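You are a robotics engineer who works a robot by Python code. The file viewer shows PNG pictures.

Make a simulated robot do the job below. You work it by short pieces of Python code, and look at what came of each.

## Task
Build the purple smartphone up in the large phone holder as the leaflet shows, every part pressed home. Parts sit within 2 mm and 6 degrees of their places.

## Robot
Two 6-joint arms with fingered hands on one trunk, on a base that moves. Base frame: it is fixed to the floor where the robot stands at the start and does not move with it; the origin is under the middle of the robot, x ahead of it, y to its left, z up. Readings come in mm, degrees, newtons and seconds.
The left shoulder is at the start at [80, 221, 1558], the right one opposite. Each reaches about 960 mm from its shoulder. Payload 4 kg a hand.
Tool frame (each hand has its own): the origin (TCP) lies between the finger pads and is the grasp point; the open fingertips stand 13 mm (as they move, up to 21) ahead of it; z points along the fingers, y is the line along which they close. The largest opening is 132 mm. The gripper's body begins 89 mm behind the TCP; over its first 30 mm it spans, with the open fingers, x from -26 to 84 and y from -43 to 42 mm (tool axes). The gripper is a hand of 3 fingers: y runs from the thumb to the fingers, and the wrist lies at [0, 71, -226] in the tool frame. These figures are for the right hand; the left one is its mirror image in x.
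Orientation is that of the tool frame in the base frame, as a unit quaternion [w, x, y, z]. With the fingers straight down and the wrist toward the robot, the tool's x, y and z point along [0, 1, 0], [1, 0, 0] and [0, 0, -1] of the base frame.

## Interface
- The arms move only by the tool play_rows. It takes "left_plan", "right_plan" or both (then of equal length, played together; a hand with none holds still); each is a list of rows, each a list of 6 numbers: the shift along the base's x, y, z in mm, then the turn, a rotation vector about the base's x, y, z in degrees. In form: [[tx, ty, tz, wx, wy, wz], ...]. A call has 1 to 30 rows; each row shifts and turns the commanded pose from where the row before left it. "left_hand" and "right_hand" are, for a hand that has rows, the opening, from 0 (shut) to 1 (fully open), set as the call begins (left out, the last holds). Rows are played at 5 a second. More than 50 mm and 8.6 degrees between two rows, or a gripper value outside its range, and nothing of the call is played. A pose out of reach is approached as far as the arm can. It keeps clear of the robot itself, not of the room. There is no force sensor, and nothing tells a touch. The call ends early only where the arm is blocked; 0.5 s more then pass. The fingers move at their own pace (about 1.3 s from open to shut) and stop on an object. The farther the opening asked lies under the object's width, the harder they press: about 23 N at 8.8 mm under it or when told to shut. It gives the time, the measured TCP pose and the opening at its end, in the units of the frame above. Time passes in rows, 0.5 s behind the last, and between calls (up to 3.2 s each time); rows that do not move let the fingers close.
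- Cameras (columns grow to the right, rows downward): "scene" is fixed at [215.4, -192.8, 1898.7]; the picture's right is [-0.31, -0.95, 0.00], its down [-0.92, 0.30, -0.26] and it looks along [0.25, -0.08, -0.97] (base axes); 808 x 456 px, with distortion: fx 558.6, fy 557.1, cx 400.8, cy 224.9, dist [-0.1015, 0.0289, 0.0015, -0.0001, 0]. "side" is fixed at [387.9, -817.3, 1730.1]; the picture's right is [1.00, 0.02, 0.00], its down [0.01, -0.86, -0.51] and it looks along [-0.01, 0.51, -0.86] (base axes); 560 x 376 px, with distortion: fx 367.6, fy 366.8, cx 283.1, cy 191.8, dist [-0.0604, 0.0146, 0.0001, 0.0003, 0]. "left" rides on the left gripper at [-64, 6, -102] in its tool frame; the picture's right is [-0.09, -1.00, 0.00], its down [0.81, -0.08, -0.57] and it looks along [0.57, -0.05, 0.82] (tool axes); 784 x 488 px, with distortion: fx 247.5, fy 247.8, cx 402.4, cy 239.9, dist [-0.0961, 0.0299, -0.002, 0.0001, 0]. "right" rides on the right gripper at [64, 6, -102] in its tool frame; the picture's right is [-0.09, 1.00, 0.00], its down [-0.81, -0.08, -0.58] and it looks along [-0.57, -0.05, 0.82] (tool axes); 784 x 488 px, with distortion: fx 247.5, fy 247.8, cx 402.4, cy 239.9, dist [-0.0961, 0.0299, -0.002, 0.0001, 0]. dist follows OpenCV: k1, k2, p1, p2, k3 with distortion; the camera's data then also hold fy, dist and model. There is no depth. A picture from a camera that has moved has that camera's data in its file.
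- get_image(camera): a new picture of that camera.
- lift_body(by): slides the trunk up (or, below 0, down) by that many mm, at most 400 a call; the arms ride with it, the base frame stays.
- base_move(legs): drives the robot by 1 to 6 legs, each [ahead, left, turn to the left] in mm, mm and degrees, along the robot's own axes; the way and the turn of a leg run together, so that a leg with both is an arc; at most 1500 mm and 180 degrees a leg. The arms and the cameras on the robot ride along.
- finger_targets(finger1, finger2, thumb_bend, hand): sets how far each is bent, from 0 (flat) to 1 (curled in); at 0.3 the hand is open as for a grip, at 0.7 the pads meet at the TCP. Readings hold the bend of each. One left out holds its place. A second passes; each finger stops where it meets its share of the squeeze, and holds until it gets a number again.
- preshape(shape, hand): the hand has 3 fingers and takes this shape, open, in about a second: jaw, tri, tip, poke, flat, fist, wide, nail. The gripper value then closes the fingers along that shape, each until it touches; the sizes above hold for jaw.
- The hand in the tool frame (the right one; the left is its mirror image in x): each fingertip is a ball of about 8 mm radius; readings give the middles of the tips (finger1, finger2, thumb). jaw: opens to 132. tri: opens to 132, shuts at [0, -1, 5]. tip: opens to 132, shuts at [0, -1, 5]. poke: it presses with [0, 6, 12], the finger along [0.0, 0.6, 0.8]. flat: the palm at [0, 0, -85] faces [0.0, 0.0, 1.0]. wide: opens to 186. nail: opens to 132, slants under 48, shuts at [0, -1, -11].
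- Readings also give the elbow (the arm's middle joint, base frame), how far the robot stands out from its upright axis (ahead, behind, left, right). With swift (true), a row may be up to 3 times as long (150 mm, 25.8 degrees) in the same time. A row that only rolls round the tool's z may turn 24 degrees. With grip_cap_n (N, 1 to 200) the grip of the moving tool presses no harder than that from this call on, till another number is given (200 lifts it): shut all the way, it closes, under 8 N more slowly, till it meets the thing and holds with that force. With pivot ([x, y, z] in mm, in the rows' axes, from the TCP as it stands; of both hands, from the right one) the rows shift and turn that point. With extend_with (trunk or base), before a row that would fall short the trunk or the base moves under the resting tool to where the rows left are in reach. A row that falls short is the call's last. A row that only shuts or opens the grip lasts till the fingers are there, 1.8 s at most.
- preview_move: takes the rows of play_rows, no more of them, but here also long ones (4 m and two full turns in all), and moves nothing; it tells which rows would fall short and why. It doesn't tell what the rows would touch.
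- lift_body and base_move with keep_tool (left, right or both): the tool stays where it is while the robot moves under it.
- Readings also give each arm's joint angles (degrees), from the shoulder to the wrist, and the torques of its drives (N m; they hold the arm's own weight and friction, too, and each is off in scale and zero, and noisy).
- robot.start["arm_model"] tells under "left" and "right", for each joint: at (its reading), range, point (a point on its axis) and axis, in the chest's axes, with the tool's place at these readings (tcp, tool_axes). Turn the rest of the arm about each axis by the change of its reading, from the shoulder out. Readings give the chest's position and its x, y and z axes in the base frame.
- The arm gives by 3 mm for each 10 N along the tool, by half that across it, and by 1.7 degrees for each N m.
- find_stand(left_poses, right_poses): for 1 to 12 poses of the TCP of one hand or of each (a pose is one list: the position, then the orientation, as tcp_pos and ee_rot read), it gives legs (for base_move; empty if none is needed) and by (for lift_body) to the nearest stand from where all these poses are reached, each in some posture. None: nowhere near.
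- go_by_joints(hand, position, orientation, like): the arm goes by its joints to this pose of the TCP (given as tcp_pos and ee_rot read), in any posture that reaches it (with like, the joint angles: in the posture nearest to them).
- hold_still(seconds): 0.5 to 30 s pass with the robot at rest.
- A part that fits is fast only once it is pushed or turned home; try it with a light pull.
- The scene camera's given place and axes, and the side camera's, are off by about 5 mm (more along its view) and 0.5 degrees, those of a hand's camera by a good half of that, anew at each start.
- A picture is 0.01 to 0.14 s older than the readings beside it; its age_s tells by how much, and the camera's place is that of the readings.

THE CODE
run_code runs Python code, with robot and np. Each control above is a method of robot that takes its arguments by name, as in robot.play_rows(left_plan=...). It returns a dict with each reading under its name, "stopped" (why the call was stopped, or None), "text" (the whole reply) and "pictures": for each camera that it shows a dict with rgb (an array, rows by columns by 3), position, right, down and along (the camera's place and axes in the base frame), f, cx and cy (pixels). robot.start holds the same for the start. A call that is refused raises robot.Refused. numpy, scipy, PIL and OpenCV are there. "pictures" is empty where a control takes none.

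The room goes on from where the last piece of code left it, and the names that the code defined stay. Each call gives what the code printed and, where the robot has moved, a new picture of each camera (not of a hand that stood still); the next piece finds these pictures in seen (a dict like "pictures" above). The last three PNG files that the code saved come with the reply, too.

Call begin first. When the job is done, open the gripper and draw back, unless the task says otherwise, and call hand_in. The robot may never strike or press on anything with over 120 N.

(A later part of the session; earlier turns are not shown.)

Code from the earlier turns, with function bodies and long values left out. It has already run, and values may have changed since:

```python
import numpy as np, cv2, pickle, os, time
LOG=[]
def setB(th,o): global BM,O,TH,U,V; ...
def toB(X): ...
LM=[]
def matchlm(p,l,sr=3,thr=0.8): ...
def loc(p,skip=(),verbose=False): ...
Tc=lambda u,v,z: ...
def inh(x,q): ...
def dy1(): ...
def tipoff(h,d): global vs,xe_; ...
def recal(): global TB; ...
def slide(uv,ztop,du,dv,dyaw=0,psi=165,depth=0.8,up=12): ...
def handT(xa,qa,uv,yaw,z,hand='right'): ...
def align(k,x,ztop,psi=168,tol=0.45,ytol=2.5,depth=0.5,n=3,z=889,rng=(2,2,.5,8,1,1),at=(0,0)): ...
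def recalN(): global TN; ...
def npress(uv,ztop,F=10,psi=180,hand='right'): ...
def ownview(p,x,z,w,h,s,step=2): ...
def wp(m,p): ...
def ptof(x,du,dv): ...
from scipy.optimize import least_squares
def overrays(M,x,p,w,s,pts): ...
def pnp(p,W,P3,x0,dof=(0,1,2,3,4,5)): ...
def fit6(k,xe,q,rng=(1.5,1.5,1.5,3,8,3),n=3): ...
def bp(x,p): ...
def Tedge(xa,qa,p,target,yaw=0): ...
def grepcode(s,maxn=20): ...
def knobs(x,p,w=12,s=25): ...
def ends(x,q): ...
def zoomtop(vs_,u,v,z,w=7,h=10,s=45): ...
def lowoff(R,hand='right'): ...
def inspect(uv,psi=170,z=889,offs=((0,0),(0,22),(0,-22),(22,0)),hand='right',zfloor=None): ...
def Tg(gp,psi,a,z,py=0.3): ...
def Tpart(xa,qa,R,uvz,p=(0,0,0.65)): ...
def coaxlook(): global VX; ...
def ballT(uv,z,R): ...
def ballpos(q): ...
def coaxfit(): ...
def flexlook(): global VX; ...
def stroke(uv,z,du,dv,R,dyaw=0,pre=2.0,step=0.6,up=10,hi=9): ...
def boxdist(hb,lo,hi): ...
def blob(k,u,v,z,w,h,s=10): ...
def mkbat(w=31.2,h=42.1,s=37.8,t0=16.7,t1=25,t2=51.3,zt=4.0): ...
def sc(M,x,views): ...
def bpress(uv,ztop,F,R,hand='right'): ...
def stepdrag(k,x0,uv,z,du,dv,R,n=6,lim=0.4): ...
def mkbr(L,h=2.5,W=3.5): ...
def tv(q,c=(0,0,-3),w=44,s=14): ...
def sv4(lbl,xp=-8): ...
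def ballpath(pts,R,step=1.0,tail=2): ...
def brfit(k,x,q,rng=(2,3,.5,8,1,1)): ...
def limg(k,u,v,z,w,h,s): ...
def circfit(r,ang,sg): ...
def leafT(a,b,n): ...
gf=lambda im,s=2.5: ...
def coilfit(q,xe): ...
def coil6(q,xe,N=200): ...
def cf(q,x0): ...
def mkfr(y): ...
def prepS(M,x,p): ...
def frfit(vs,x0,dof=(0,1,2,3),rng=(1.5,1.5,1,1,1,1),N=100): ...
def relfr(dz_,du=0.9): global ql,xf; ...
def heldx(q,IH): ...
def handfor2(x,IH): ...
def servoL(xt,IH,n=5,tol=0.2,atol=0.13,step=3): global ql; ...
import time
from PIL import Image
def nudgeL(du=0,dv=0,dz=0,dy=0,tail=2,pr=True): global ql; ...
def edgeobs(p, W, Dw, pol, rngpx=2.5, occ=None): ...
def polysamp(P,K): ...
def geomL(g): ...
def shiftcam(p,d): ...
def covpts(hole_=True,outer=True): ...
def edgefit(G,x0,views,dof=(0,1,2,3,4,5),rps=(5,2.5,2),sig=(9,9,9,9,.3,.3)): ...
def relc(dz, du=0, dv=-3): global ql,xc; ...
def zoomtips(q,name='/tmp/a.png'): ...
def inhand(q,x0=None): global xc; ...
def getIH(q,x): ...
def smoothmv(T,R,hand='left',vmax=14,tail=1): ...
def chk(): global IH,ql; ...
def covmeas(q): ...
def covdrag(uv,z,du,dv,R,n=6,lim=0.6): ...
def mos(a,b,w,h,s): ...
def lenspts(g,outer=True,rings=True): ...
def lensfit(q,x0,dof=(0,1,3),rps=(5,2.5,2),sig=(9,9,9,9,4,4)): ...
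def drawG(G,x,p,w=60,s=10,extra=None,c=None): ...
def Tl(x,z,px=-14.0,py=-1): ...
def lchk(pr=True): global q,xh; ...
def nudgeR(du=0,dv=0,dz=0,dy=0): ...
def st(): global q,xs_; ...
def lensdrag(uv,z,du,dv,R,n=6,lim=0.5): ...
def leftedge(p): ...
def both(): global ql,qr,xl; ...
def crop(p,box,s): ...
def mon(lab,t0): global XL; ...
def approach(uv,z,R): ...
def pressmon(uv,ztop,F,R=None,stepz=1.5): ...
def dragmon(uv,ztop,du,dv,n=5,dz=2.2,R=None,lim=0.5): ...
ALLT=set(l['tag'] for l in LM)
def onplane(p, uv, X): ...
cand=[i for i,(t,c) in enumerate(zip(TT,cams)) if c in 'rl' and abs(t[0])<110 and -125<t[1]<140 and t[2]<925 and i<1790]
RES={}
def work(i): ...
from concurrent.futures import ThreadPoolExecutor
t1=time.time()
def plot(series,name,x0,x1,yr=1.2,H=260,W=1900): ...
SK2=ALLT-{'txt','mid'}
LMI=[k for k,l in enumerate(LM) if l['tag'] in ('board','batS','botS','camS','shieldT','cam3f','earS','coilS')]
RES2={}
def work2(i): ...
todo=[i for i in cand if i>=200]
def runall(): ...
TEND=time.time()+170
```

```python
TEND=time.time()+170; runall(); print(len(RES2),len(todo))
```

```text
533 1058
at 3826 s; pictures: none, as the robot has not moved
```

```python
def analyse(tags,i0,i1):
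    pts={}
    for k in LMI:
        l=LM[k]
        if l['tag'] not in tags: continue
        X=toB(l['X']); ii=[i for i,o in RES2.items() if o and i0<=i<i1 and k in o['lm'] and o['n']>=5 and o['sig'][:2].max()<0.25]
        if len(ii)<15: continue
        d=np.array([RES2[i]['lm'][k] for i in ii]); t=np.array([(RES2[i]['C'][:2]-X[:2])/(RES2[i]['C'][2]-X[2]) for i in ii])
        so=least_squares(lambda y:(d-y[:2]+y[2]*t).ravel(),np.zeros(3),loss='soft_l1',f_scale=0.1); r=so.fun.reshape(-1,2)
        print(l['tag'],np.round(X,1),len(ii),ii[0],ii[-1],'fit',np.round(so.x,2),'mad',np.round(np.median(np.abs(r),0),2))
        for i,rr in zip(ii,r): pts.setdefault(i,[]).append(rr)
    return [(i,np.median(v,0)) for i,v in sorted(pts.items()) if len(v)>=2]
mx=max(RES2)
A=analyse(('board',),225,mx); Bq=analyse(('camS','cam3f'),225,mx)
tan=[(i,np.r_[(RES2[i]['C'][:2]-[0,55])/(RES2[i]['C'][2]-868)]) for i,_ in A+Bq]
plot([('board',A),('camS',Bq),('view tangent',tan)],'/tmp/a.png',200,mx+10,H=330)
```

```text
board [ 26.2  54.8 868. ] 139 232 483 fit [-0.06 -0.03 -0.19] mad [0.25 0.14]
board [ -4.3  60.2 867.8] 257 247 846 fit [ 0.02 -0.05 -0.03] mad [0.15 0.17]
board [ 17.1  55.  868. ] 147 232 462 fit [-0.06 -0.03 -0.14] mad [0.25 0.13]
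board [-12.8  51.2 867.8] 23 247 361 fit [ 0.06 -0.05  0.13] mad [0.2  0.09]
board [ 16.5  70.5 867.8] 164 247 798 fit [-0.17 -0.07 -0.07] mad [0.24 0.15]
board [-16.   60.4 868. ] 81 258 362 fit [ 0.12 -0.13 -0.13] mad [0.29 0.15]
board [  0.1  56.8 867.8] 105 258 463 fit [ 0.02 -0.01 -0.17] mad [0.3  0.14]
board [  5.   57.3 868.5] 162 232 463 fit [-0.09 -0.17 -0.5 ] mad [0.21 0.13]
board [ 15.2  57.3 868.5] 149 232 462 fit [-0.12 -0.12 -0.61] mad [0.26 0.13]
board [  5.   46.8 868.5] 152 232 462 fit [ 0.21  0.07 -0.78] mad [0.29 0.13]
board [ 24.7  47.9 868.5] 139 232 688 fit [-0.29 -0.06 -0.85] mad [0.26 0.17]
board [ 24.7  56.3 868.5] 137 232 462 fit [-0.09 -0.07 -0.72] mad [0.24 0.13]
board [  0.7  62.8 868. ] 130 258 463 fit [-0.04 -0.06 -0.18] mad [0.25 0.14]
board [ 29.   62.8 867.9] 135 232 462 fit [-0.07  0.05 -0.32] mad [0.27 0.14]
board [ 29.   41.7 867.8] 26 232 765 fit [-0.2   0.04 -0.46] mad [0.16 0.1 ]
board [  0.7  41.7 867.9] 133 247 462 fit [-0.02  0.03 -0.07] mad [0.28 0.13]
board [-22.3  58.5 868. ] 46 258 362 fit [ 0.06 -0.13 -0.09] mad [0.29 0.16]
board [ -3.3  68.5 868. ] 15 254 846 fit [ 0.06  0.02 -0.13] mad [0.1  0.12]
board [ 12.7  74.5 868. ] 33 232 845 fit [ 0.05 -0.03  0.16] mad [0.17 0.07]
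board [ 24.7  71.5 868. ] 84 234 514 fit [-0.14 -0.1  -0.28] mad [0.33 0.15]
cam3f [-16.1  40.4 869. ] 376 258 862 fit [-0.16  0.01 -0.26] mad [0.13 0.23]
camS [-12.5  52.6 868.8] 303 395 846 fit [-0.    0.05 -0.05] mad [0.11 0.21]
camS [-12.5  40.8 868.8] 346 260 862 fit [-0.09 -0.1  -0.09] mad [0.13 0.23]
camS [-11.5  66.6 868.7] 298 437 857 fit [ 0.23 -0.16  0.24] mad [0.15 0.19]
at 3826 s; pictures: a.png
```

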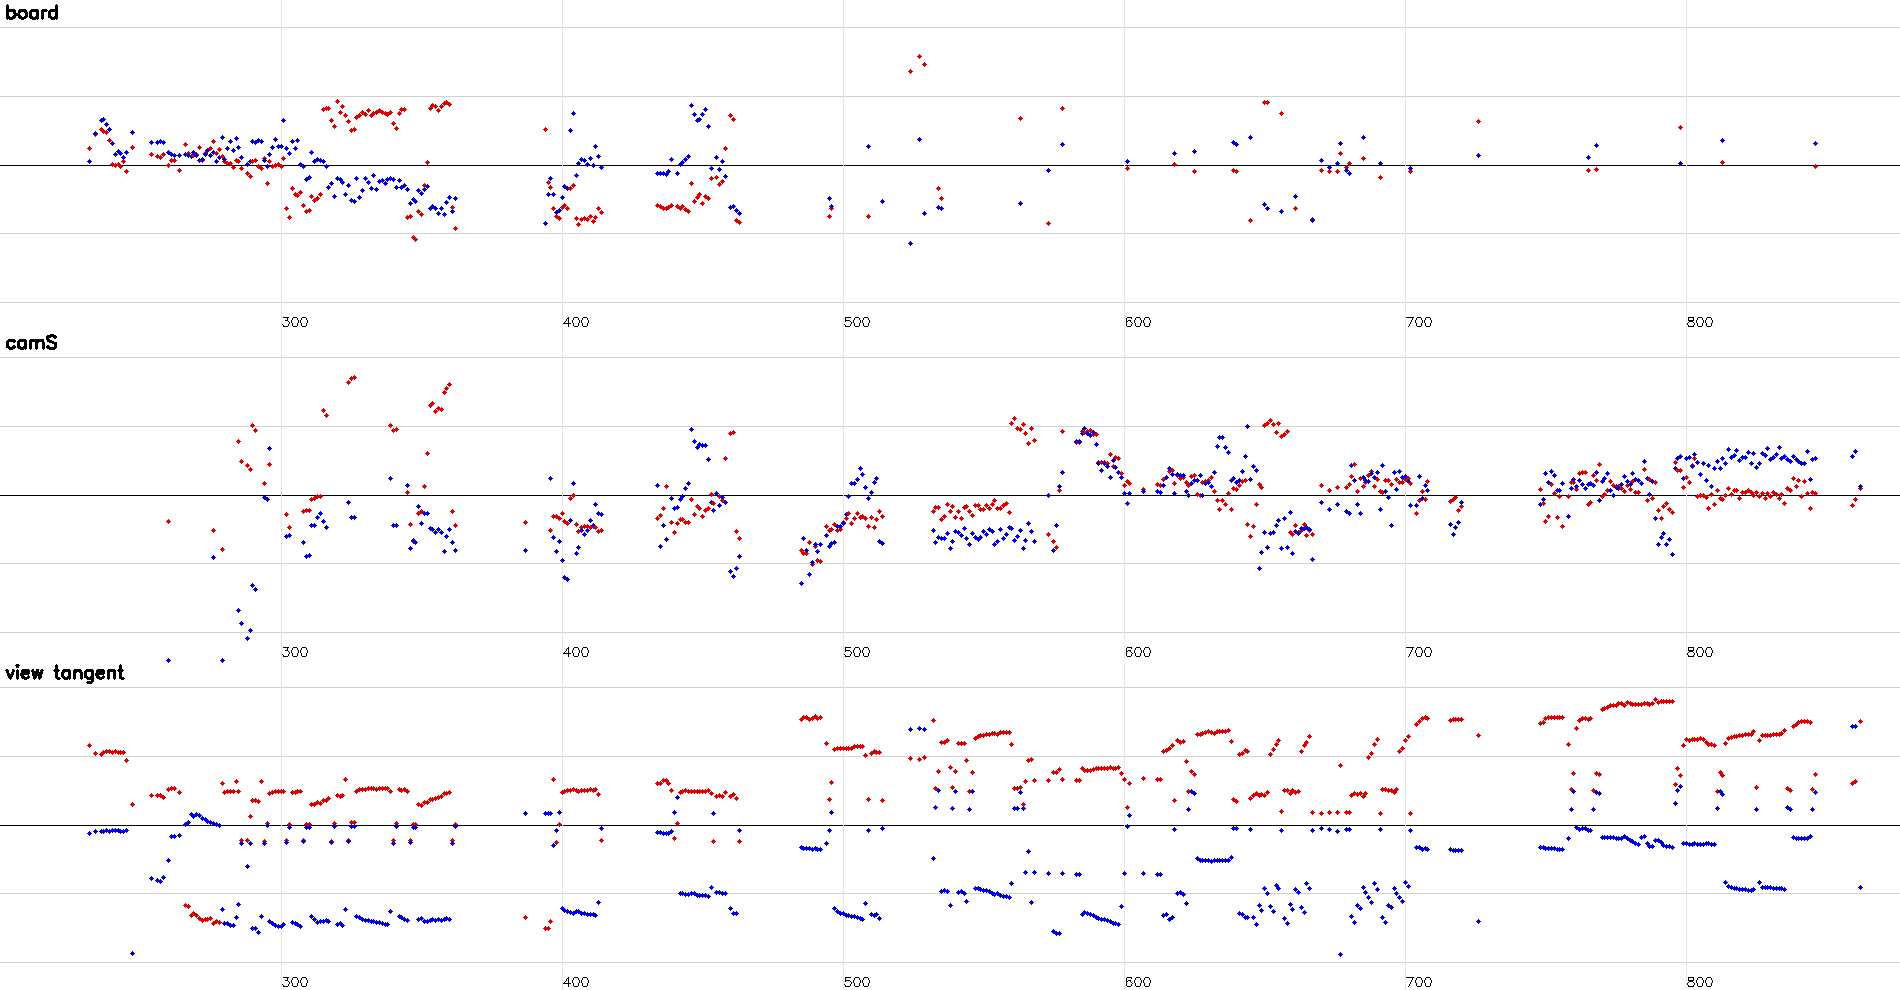

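```python
import linecache
keys=sorted([k for k in linecache.cache if k.startswith('code')],key=lambda s:int(s[4:])); print(len(keys),keys[:3],keys[-3:])
TEND=time.time()+160; runall(); print(len(RES2),len(todo))
```

```text
432 ['code0', 'code1', 'code2'] ['code429', 'code430', 'code431']
693 1058
at 3826 s; pictures: none, as the robot has not moved
```

```python
TEND=time.time()+175; runall(); print(len(RES2),len(todo))
```

```text
893 1058
at 3826 s; pictures: none, as the robot has not moved
```

```python
TEND=time.time()+175; runall(); print(len(RES2),len(todo))
```

```text
1058 1058
at 3826 s; pictures: none, as the robot has not moved
```

```python
mx=max(RES2)
Bq=analyse(('camS','cam3f','shieldT'),380,mx); Bt=analyse(('batS',),1430,mx); Bo=analyse(('botS',),1080,mx); Co=analyse(('coilS',),1430,mx)
tan=[(i,np.r_[(RES2[i]['C'][:2]-[0,20])/(RES2[i]['C'][2]-868)]) for i,_ in Bq+Bt]
plot([('board (cam sockets, shield)',Bq),('battery',Bt),('bottom',Bo),('coil',Co),('view tangent',tan)],'/tmp/a.png',640,mx+10,H=260)
ks=keys
grepcode('press(',80)
```

```text
cam3f [-16.1  40.4 869. ] 576 387 1718 fit [ 0.02 -0.05 -0.07] mad [0.12 0.21]
camS [-12.5  52.6 868.8] 524 395 1718 fit [ 0.11 -0.03  0.05] mad [0.12 0.22]
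camS [-12.5  40.8 868.8] 528 387 1718 fit [ 0.06 -0.15  0.03] mad [0.14 0.22]
camS [-11.5  66.6 868.7] 519 437 1716 fit [ 0.21 -0.17  0.16] mad [0.15 0.2 ]
shieldT [  8.9  52.4 869.6] 342 493 1718 fit [ 0.16 -0.22  0.05] mad [0.11 0.16]
shieldT [ 18.9  52.4 869.6] 450 494 1718 fit [ 0.17 -0.18 -0.02] mad [0.12 0.18]
batS [-10.  15. 871.] 33 1443 1630 fit [0.13 0.23 0.51] mad [0.06 0.07]
batS [  2.  15. 871.] 33 1443 1630 fit [0.11 0.2  0.5 ] mad [0.06 0.08]
batS [-22.   6. 871.] 33 1443 1630 fit [0.13 0.06 0.48] mad [0.06 0.08]
batS [ -8.   6. 871.] 35 1443 1630 fit [0.04 0.05 0.48] mad [0.07 0.07]
batS [ 11.   6. 871.] 42 1443 1630 fit [-0.05  0.05  0.62] mad [0.07 0.09]
batS [-21.  -1. 871.] 35 1443 1630 fit [0.08 0.07 0.49] mad [0.06 0.07]
batS [ -6.  -1. 871.] 38 1443 1630 fit [0.03 0.09 0.54] mad [0.07 0.1 ]
batS [-22. -42. 871.] 63 1443 1788 fit [ 0.16 -0.06  0.58] mad [0.05 0.08]
batS [ -8. -42. 871.] 63 1443 1788 fit [ 0.03 -0.06  0.64] mad [0.06 0.07]
batS [  8. -42. 871.] 67 1443 1788 fit [-0.03 -0.06  0.59] mad [0.05 0.07]
botS [-21.6 -71.3 871.1] 54 1412 1785 fit [-0.09 -0.04 -0.09] mad [0.07 0.05]
botS [-11.9 -68.  871.1] 51 1412 1721 fit [ 0.03 -0.08 -0.05] mad [0.04 0.06]
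botS [ 27.8 -68.8 869.9] 136 1098 1721 fit [ 0.02 -0.11 -0.08] mad [0.03 0.06]
botS [ 12.3 -74.8 868.6] 151 1083 1721 fit [-0.03 -0.01  0.16] mad [0.04 0.06]
coilS [-27.   21.  871.3] 42 1443 1718 fit [ 0.1  -0.01  0.46] mad [0.08 0.06]
coilS [-15.  -42.  871.3] 64 1443 1788 fit [-0.07  0.01  0.34] mad [0.08 0.08]
coilS [  8.  -42.  871.3] 66 1443 1788 fit [ 0.02 -0.04  0.3 ] mad [0.05 0.06]
code90: thumbpress(x[:2],871.55,7.5)
code93: q1=thumbpress(x[:2],871.55,14); recal(); x=measure('cam3',x); a=avgtop(vs,-19,42,869,26,24,14)
code116: thumbpress(x[:2],871.95,F=15); q=recal()
code122: thumbpress(x[:2],ztop,F=F,psi=psi); recal(); return measure(k,x,offs=((0,0),),psi=psi)
code144: recal(); thumbpress([-4.3,52],867.85,F=25); recal(); phoneshift()
code149: npress([15,52.3],869.65,F=20); recalN()
code165: npress(xf[:2]+[0,-0.5],870.65,F=8,stepz=1.2)
code183: npress([0.7,5],866.8,25); recalN(); npress([-4,36.5],867.85,20); recalN()
code183: for k in ('cam3','cam2','cam1','shield'): npress(SEAT[k][:2]+[0,-0.3],TOPS[k],9)
code183: npress(x[:2]+[0,-0.3],870.9,9)
code206: npress((-12,-69.6),867.85,F=20); npress((13,-65),867.85,F=14)
code214: npress((27.9,-69.3),869.9,F=10)
code259: npress((0.5,-15.5),867.1,F=12); npress((1.7,32.5),868.9,F=8); npress((-0.7,-63.5),869.5,F=8)
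code259: npress((-33,-16),869.15,F=9)
code272: npress((-19.8,-71.6),871.0,F=11)
code288: bpress((0.5,-15),871.9,14,Rb)
code322: npress((5.6,-64.2),870.2,F=11,psi=-90)
code329: npress((11.3,34.6),870.1,F=11,psi=-90)
code349: _=bpress((0.6,-6),872.0,12,Rb)
code372: q=bpress((2,38),872.3,24,R6)
code372: q=bpress((2,-68),872.3,24,R6)
code390: q=bpress((1,0),873.1,14,R6)
code391: q=bpress(uv,873.1,26,R6)
code410: q=bpress((-23.2,54.3),875.3,12,R6)
code411: q=bpress(uv,875.0,F,R6)
at 3826 s; pictures: a.png
```

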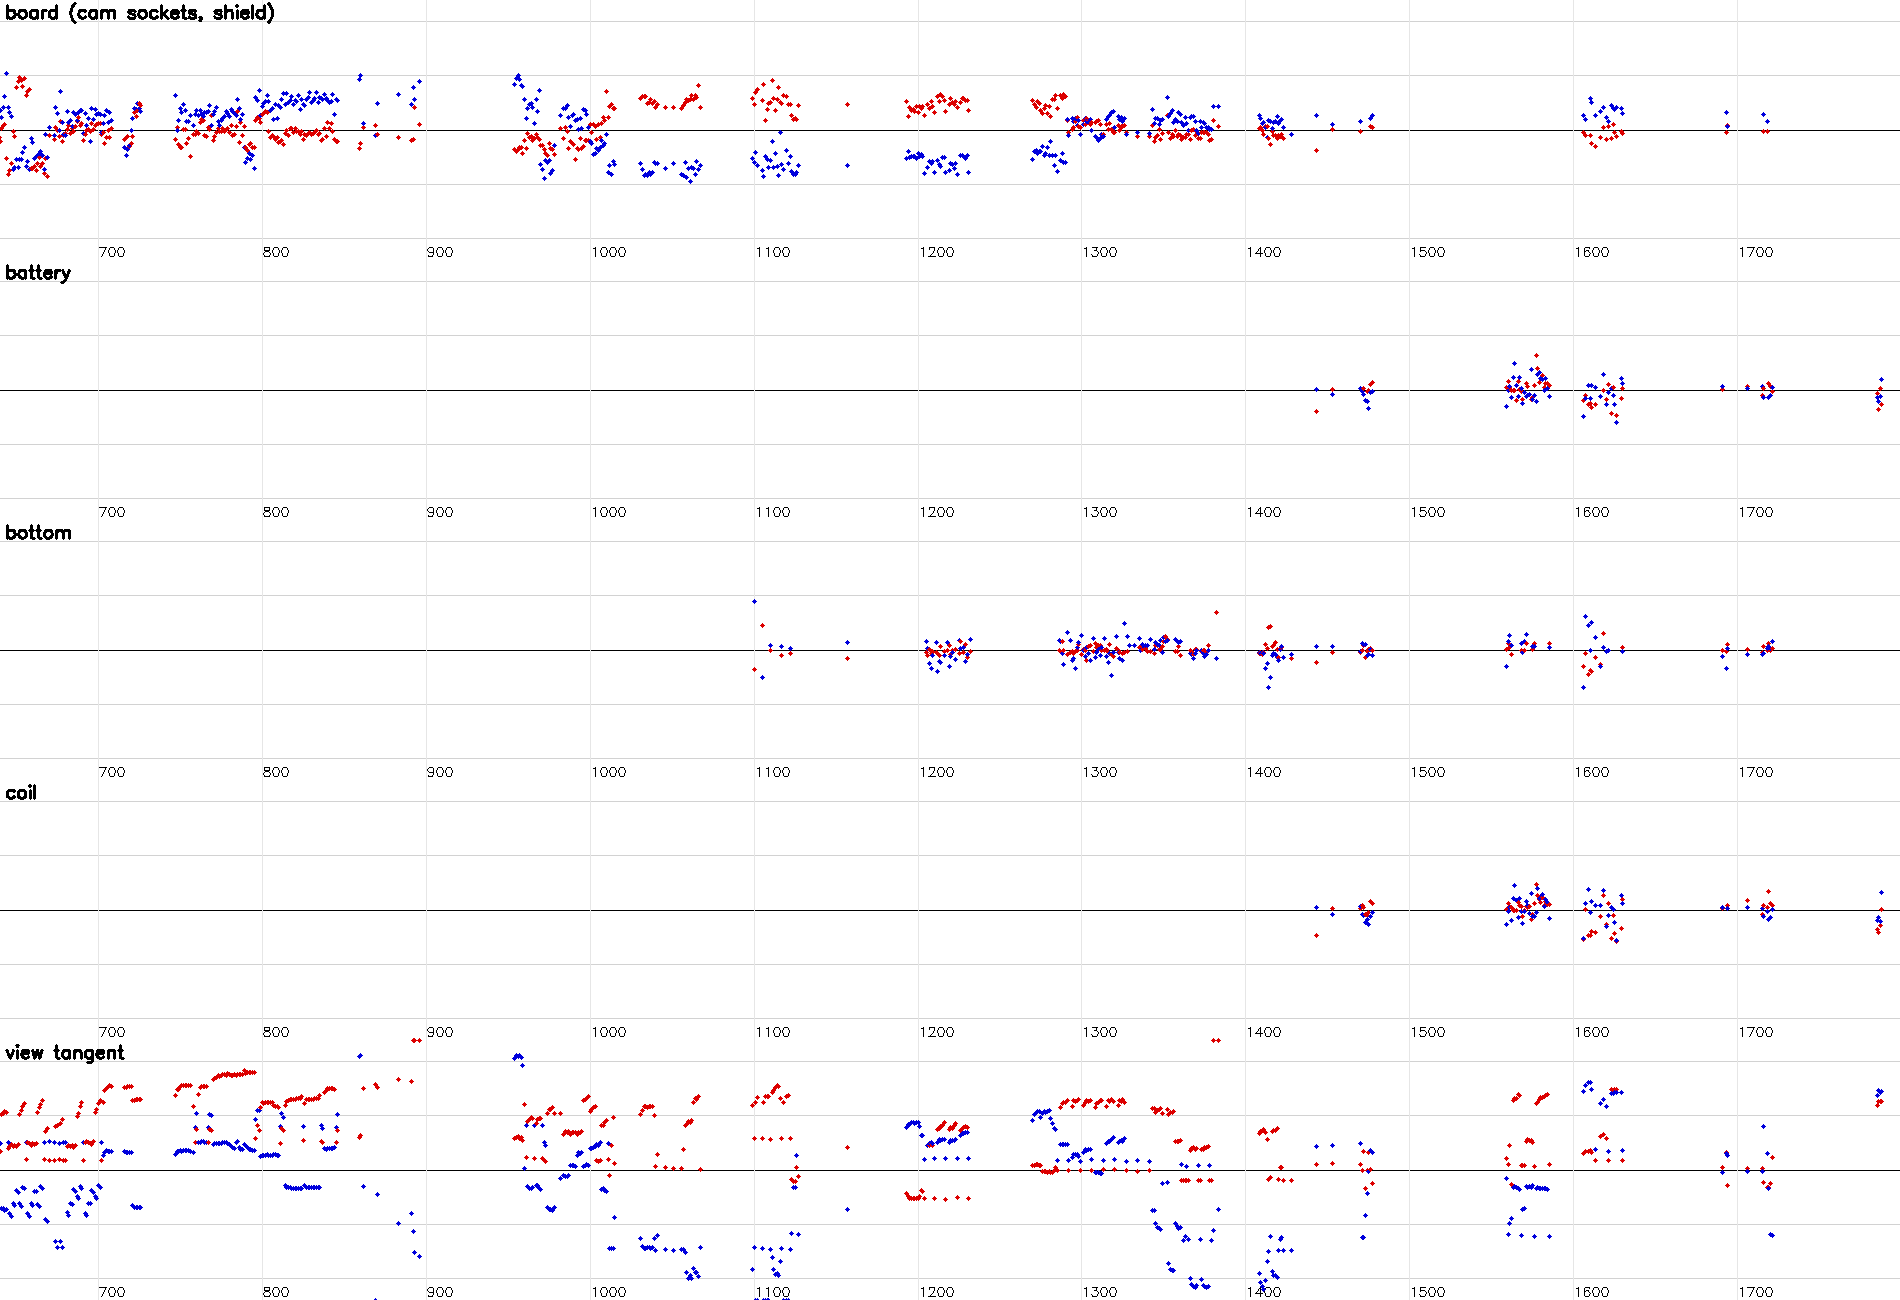

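```python
BO=dict(analyse(('camS','cam3f','shieldT'),380,mx)); BO0=dict(A)
def thumbat(i):
    p=LOG[i]; R=p['Rt']; t=np.array(p['tips']); o=RES2.get(i); T=o['T'] if o else toB(p['tcp']); 
    return T+(R@t[2])@BM
def lst(a,b):
    for i in range(a,b):
        if i in RES2 and RES2[i]:
            d=BO.get(i,BO0.get(i)); print(i,np.round(thumbat(i),1),'board',None if d is None else np.round(d,2))
lst(1268,1345)
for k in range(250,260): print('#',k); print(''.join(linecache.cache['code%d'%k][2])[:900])
```

```text
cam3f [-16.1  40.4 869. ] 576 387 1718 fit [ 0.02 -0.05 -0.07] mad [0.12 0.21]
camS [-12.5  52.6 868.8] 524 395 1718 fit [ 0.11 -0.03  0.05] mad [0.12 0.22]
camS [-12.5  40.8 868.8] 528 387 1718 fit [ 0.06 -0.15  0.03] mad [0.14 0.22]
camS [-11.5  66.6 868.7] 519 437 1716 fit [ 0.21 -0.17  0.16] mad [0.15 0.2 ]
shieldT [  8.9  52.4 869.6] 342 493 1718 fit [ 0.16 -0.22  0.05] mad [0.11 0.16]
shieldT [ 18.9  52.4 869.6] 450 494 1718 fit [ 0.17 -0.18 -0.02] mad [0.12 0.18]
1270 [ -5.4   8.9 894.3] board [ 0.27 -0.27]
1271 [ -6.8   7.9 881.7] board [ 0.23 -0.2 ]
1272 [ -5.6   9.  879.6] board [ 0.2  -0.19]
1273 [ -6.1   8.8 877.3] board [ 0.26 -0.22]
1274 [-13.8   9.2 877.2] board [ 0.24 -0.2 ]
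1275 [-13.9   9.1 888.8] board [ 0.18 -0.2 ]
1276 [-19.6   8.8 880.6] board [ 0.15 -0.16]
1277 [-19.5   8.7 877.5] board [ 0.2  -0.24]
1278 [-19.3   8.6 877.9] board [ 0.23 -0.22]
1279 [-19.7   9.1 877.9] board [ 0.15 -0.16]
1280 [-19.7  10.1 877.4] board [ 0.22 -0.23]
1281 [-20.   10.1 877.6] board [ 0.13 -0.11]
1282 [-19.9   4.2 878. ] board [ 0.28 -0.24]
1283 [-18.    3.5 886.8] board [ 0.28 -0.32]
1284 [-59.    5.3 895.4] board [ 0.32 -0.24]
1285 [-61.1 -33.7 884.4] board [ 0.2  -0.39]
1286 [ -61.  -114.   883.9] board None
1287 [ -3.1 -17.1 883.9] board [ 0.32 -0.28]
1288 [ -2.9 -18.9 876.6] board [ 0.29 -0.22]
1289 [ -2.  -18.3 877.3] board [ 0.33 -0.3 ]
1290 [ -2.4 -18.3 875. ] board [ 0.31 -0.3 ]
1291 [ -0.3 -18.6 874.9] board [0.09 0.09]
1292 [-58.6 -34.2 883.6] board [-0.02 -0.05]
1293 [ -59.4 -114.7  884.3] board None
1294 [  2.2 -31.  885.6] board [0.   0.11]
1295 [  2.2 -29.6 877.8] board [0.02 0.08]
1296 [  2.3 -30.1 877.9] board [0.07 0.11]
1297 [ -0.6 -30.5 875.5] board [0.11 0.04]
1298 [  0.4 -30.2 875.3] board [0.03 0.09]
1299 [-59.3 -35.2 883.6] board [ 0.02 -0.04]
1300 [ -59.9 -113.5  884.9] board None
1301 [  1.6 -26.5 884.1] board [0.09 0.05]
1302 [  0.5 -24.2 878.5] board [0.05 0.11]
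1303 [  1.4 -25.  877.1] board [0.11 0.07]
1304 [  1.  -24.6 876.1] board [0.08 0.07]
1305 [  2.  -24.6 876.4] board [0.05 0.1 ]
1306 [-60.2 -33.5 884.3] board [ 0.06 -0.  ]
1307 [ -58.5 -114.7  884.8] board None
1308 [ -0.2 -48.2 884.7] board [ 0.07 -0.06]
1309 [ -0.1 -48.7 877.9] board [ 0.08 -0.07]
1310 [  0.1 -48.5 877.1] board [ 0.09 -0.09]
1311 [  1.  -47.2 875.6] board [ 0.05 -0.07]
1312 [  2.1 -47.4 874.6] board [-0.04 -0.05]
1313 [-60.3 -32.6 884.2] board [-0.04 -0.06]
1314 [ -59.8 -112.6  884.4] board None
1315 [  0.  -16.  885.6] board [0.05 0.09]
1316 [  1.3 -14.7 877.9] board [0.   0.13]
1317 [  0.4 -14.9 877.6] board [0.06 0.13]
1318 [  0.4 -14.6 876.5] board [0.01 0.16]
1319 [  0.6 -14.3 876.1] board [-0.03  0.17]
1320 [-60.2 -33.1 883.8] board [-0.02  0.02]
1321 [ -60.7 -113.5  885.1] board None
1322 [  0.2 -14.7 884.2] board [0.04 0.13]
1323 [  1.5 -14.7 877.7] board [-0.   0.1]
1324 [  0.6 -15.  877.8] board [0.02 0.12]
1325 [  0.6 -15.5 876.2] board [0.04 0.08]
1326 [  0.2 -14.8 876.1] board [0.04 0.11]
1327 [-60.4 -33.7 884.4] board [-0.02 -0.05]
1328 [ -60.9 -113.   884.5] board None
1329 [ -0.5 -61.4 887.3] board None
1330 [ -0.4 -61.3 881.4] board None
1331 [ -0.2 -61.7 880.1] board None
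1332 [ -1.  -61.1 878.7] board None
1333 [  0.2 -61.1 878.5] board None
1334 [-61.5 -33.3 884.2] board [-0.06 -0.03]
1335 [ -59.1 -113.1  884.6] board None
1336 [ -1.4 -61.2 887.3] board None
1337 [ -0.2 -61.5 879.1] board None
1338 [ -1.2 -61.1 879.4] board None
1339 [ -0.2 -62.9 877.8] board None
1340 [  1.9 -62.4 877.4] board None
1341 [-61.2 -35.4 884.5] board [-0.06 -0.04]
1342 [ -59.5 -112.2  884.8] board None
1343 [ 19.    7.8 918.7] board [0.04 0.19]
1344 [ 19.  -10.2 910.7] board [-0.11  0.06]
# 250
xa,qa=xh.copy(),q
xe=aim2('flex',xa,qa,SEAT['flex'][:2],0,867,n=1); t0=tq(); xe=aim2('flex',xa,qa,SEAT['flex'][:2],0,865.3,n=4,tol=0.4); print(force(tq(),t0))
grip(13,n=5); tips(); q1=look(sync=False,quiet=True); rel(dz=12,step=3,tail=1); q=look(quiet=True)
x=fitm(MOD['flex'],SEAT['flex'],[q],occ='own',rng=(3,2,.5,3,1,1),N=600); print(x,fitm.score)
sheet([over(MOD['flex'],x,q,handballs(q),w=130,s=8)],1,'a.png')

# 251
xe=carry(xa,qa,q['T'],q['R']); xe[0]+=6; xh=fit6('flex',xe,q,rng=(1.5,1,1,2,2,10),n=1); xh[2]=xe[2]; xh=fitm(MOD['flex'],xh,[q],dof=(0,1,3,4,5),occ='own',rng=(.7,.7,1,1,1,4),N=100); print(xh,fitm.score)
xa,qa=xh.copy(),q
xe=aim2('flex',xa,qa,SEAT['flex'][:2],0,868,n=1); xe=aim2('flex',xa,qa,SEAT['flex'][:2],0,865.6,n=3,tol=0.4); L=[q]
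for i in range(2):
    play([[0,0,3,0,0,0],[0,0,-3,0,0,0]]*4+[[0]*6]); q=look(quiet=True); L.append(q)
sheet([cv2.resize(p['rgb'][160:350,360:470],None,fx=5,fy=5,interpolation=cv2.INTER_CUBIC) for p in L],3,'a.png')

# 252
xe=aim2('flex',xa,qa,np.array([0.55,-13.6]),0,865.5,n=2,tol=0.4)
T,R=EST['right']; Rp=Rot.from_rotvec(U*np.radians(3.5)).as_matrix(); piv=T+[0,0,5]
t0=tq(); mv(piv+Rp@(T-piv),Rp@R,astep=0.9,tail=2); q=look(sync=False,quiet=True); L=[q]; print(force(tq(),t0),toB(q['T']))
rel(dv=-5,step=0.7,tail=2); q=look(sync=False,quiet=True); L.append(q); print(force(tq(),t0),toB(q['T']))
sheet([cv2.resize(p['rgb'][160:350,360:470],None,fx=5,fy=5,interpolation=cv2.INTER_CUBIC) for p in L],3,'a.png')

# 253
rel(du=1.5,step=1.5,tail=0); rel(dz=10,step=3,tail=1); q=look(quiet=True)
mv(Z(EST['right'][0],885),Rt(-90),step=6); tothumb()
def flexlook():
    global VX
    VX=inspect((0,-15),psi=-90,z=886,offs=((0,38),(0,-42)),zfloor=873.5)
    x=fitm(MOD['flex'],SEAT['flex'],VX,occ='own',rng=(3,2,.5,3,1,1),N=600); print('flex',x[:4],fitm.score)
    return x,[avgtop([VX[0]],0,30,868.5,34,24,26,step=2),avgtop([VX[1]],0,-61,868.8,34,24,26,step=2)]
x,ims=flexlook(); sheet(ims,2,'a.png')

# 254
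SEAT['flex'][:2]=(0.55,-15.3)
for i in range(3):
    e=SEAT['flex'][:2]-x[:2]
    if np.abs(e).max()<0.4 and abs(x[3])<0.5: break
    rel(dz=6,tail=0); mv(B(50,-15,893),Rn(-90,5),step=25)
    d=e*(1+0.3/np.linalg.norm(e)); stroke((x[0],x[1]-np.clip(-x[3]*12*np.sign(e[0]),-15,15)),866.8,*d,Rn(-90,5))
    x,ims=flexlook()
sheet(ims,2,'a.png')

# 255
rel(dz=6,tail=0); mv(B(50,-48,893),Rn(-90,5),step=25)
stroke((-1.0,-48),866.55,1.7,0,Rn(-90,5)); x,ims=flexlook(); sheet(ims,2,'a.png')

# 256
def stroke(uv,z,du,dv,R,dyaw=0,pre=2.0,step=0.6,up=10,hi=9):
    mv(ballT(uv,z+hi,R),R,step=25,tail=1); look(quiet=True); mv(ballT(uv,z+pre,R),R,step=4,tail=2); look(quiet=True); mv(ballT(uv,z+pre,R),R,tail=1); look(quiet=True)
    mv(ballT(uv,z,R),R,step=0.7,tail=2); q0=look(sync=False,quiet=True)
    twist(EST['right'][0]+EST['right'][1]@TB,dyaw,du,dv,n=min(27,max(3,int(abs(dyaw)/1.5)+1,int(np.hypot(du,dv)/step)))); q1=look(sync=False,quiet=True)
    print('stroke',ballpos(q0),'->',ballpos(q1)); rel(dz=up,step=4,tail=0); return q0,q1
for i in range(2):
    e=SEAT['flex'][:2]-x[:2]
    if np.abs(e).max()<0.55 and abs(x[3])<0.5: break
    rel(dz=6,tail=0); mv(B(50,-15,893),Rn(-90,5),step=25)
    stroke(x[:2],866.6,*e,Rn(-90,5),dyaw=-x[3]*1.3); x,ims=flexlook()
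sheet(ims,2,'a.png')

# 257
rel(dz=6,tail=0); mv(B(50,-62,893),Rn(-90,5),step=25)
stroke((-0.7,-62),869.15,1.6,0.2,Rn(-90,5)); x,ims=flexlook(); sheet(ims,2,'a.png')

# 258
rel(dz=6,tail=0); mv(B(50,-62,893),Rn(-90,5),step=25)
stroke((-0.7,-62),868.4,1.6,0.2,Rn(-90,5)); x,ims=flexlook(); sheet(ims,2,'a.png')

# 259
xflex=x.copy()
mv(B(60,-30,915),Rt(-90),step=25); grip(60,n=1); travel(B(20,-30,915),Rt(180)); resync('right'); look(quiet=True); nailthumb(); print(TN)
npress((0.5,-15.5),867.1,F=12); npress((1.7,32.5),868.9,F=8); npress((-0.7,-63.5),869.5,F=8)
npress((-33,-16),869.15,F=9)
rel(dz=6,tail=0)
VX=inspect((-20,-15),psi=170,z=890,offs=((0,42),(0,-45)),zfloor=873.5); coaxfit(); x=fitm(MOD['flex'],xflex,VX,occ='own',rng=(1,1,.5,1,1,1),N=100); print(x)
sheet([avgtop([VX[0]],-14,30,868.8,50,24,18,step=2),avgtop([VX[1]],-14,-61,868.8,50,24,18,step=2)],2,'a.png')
at 3826 s; pictures: none, as the robot has not moved
```

```python
lst(950,1016); print(); lst(1345,1386); print(); lst(1604,1632)
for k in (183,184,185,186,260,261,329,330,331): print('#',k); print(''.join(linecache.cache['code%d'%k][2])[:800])
```

```text
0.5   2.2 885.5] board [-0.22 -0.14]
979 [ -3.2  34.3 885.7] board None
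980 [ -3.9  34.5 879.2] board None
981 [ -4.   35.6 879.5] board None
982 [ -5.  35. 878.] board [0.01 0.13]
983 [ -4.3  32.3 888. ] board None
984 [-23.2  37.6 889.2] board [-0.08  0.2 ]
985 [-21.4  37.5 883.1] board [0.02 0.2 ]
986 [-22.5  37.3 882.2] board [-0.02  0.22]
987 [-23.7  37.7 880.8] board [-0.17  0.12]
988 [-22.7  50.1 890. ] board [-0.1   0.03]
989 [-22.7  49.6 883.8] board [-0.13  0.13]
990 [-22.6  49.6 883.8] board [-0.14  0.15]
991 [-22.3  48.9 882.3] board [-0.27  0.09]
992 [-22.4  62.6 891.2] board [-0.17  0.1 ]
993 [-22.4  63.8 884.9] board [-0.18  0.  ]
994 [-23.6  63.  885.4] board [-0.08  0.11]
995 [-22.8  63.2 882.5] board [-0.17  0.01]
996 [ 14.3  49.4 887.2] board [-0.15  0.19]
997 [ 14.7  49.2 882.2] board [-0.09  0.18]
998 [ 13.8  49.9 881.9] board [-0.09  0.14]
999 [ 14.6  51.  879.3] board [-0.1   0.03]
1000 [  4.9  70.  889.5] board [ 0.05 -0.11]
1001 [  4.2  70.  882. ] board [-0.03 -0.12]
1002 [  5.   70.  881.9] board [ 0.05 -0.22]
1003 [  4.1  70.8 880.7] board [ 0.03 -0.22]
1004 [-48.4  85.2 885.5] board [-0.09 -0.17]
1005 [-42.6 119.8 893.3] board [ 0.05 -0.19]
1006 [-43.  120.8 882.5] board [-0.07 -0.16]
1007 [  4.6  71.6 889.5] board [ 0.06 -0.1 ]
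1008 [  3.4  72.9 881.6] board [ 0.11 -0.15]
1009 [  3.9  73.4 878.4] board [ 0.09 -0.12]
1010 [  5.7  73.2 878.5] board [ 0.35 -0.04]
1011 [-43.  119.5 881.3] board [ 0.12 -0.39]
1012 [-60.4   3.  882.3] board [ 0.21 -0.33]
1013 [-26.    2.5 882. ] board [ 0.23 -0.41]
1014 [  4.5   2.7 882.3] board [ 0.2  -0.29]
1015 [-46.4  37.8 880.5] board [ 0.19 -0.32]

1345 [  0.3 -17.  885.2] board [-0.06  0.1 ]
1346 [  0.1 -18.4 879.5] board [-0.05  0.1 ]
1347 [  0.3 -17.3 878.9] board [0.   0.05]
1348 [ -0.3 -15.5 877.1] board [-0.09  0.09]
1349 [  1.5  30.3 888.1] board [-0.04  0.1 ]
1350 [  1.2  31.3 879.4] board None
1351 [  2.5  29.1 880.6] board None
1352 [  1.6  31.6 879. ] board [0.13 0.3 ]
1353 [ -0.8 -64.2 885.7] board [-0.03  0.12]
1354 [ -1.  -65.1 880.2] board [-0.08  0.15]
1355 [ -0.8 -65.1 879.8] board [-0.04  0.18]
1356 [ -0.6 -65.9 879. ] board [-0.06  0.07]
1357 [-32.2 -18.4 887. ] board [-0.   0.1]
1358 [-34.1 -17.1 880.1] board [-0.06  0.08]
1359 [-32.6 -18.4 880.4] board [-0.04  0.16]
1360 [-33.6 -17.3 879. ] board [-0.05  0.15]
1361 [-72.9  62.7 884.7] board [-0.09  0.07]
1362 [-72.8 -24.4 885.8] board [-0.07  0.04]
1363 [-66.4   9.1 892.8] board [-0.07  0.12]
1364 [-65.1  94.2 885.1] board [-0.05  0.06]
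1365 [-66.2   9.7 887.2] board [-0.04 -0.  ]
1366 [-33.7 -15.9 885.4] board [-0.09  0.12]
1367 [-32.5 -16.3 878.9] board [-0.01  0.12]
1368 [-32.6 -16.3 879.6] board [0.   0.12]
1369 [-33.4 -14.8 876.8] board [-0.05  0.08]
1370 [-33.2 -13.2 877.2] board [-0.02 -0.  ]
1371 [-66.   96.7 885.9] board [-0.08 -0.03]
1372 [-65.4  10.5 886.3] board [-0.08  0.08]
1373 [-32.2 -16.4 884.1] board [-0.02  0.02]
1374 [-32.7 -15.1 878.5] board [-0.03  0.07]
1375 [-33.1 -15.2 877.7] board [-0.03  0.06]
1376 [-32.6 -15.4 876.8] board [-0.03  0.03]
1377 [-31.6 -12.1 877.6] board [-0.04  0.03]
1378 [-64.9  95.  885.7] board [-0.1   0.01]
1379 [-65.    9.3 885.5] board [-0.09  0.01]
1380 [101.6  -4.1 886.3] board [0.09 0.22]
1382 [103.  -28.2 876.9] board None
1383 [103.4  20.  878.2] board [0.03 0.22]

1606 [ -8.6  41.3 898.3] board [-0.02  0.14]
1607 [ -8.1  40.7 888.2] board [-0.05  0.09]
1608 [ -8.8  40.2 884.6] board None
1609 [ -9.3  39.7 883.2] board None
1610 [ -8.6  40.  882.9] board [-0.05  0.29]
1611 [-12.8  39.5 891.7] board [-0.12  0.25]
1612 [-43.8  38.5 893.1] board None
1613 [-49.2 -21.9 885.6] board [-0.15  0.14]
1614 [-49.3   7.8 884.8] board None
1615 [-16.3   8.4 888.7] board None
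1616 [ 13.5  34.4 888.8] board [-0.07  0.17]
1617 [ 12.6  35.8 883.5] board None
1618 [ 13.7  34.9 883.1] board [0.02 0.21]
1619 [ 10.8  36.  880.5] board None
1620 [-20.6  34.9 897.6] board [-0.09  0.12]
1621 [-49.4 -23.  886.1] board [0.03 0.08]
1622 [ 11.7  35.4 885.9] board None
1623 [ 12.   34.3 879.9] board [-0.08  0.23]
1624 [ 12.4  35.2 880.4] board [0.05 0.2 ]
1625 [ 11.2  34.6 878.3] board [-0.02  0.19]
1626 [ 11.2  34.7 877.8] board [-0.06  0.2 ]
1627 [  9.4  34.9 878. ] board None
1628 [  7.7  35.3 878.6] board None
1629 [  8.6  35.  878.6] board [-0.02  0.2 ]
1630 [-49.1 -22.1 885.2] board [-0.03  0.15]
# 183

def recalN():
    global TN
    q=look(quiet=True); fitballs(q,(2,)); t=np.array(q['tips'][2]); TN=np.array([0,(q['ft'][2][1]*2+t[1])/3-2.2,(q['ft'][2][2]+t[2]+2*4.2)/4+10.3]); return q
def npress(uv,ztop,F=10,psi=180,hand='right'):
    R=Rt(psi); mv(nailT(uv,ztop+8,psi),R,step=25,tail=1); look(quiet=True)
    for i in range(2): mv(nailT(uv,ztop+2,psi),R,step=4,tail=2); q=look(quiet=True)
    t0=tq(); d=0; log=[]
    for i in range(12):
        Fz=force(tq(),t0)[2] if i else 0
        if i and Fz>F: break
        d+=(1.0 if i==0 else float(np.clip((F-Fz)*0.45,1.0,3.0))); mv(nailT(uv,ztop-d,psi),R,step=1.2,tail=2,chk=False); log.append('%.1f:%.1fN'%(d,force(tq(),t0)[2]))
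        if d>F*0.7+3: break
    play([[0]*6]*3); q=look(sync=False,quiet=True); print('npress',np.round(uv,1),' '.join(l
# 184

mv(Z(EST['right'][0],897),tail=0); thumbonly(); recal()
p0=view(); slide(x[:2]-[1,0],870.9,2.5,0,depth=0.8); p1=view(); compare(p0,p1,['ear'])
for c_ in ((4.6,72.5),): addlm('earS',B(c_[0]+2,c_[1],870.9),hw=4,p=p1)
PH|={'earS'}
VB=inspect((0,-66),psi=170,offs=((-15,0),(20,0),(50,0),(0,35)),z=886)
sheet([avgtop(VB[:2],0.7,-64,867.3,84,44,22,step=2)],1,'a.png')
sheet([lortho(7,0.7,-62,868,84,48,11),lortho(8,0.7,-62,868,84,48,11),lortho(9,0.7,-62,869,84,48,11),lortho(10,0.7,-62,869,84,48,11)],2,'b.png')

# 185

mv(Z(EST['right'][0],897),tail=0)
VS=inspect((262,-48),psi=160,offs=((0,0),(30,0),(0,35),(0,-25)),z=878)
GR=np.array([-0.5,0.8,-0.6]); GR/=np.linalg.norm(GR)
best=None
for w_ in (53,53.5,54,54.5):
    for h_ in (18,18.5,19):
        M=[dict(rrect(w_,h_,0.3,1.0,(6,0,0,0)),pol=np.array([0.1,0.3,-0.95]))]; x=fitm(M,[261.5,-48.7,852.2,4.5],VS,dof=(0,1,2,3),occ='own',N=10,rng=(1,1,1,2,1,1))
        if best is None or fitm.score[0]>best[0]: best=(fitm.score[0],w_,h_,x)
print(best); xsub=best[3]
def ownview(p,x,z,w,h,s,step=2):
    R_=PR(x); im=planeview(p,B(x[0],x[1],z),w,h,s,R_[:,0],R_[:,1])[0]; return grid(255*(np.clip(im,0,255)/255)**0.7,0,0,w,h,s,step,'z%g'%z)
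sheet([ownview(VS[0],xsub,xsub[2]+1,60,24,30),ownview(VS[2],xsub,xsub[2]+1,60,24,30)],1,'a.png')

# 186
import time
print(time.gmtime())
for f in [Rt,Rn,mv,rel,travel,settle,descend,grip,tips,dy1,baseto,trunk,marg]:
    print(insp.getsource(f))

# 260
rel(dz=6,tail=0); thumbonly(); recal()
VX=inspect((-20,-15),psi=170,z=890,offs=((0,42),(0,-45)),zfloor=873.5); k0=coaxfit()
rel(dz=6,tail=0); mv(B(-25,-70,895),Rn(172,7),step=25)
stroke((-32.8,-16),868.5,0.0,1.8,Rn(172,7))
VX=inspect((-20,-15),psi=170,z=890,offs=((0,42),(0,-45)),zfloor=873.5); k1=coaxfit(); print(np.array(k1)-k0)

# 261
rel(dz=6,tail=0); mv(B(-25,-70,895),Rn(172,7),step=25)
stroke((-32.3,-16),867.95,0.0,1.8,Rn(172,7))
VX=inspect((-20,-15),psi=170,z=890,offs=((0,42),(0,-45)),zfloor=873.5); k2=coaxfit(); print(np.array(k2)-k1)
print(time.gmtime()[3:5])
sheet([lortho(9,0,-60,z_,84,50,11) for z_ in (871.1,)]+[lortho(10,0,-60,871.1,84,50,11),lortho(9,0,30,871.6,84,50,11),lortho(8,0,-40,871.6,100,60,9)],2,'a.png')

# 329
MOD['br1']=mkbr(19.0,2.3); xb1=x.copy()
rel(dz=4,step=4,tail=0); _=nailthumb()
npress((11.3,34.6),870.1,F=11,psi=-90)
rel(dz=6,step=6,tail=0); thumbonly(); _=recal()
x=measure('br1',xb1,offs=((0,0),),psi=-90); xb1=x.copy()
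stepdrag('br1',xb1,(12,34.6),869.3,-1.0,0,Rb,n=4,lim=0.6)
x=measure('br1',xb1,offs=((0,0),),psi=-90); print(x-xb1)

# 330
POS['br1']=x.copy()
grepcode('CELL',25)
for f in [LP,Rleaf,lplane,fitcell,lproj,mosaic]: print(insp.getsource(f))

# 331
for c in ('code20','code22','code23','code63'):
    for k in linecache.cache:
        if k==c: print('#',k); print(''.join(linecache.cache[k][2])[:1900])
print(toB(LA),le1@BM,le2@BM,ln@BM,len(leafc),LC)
at 3826 s; pictures: none, as the robot has not moved
```

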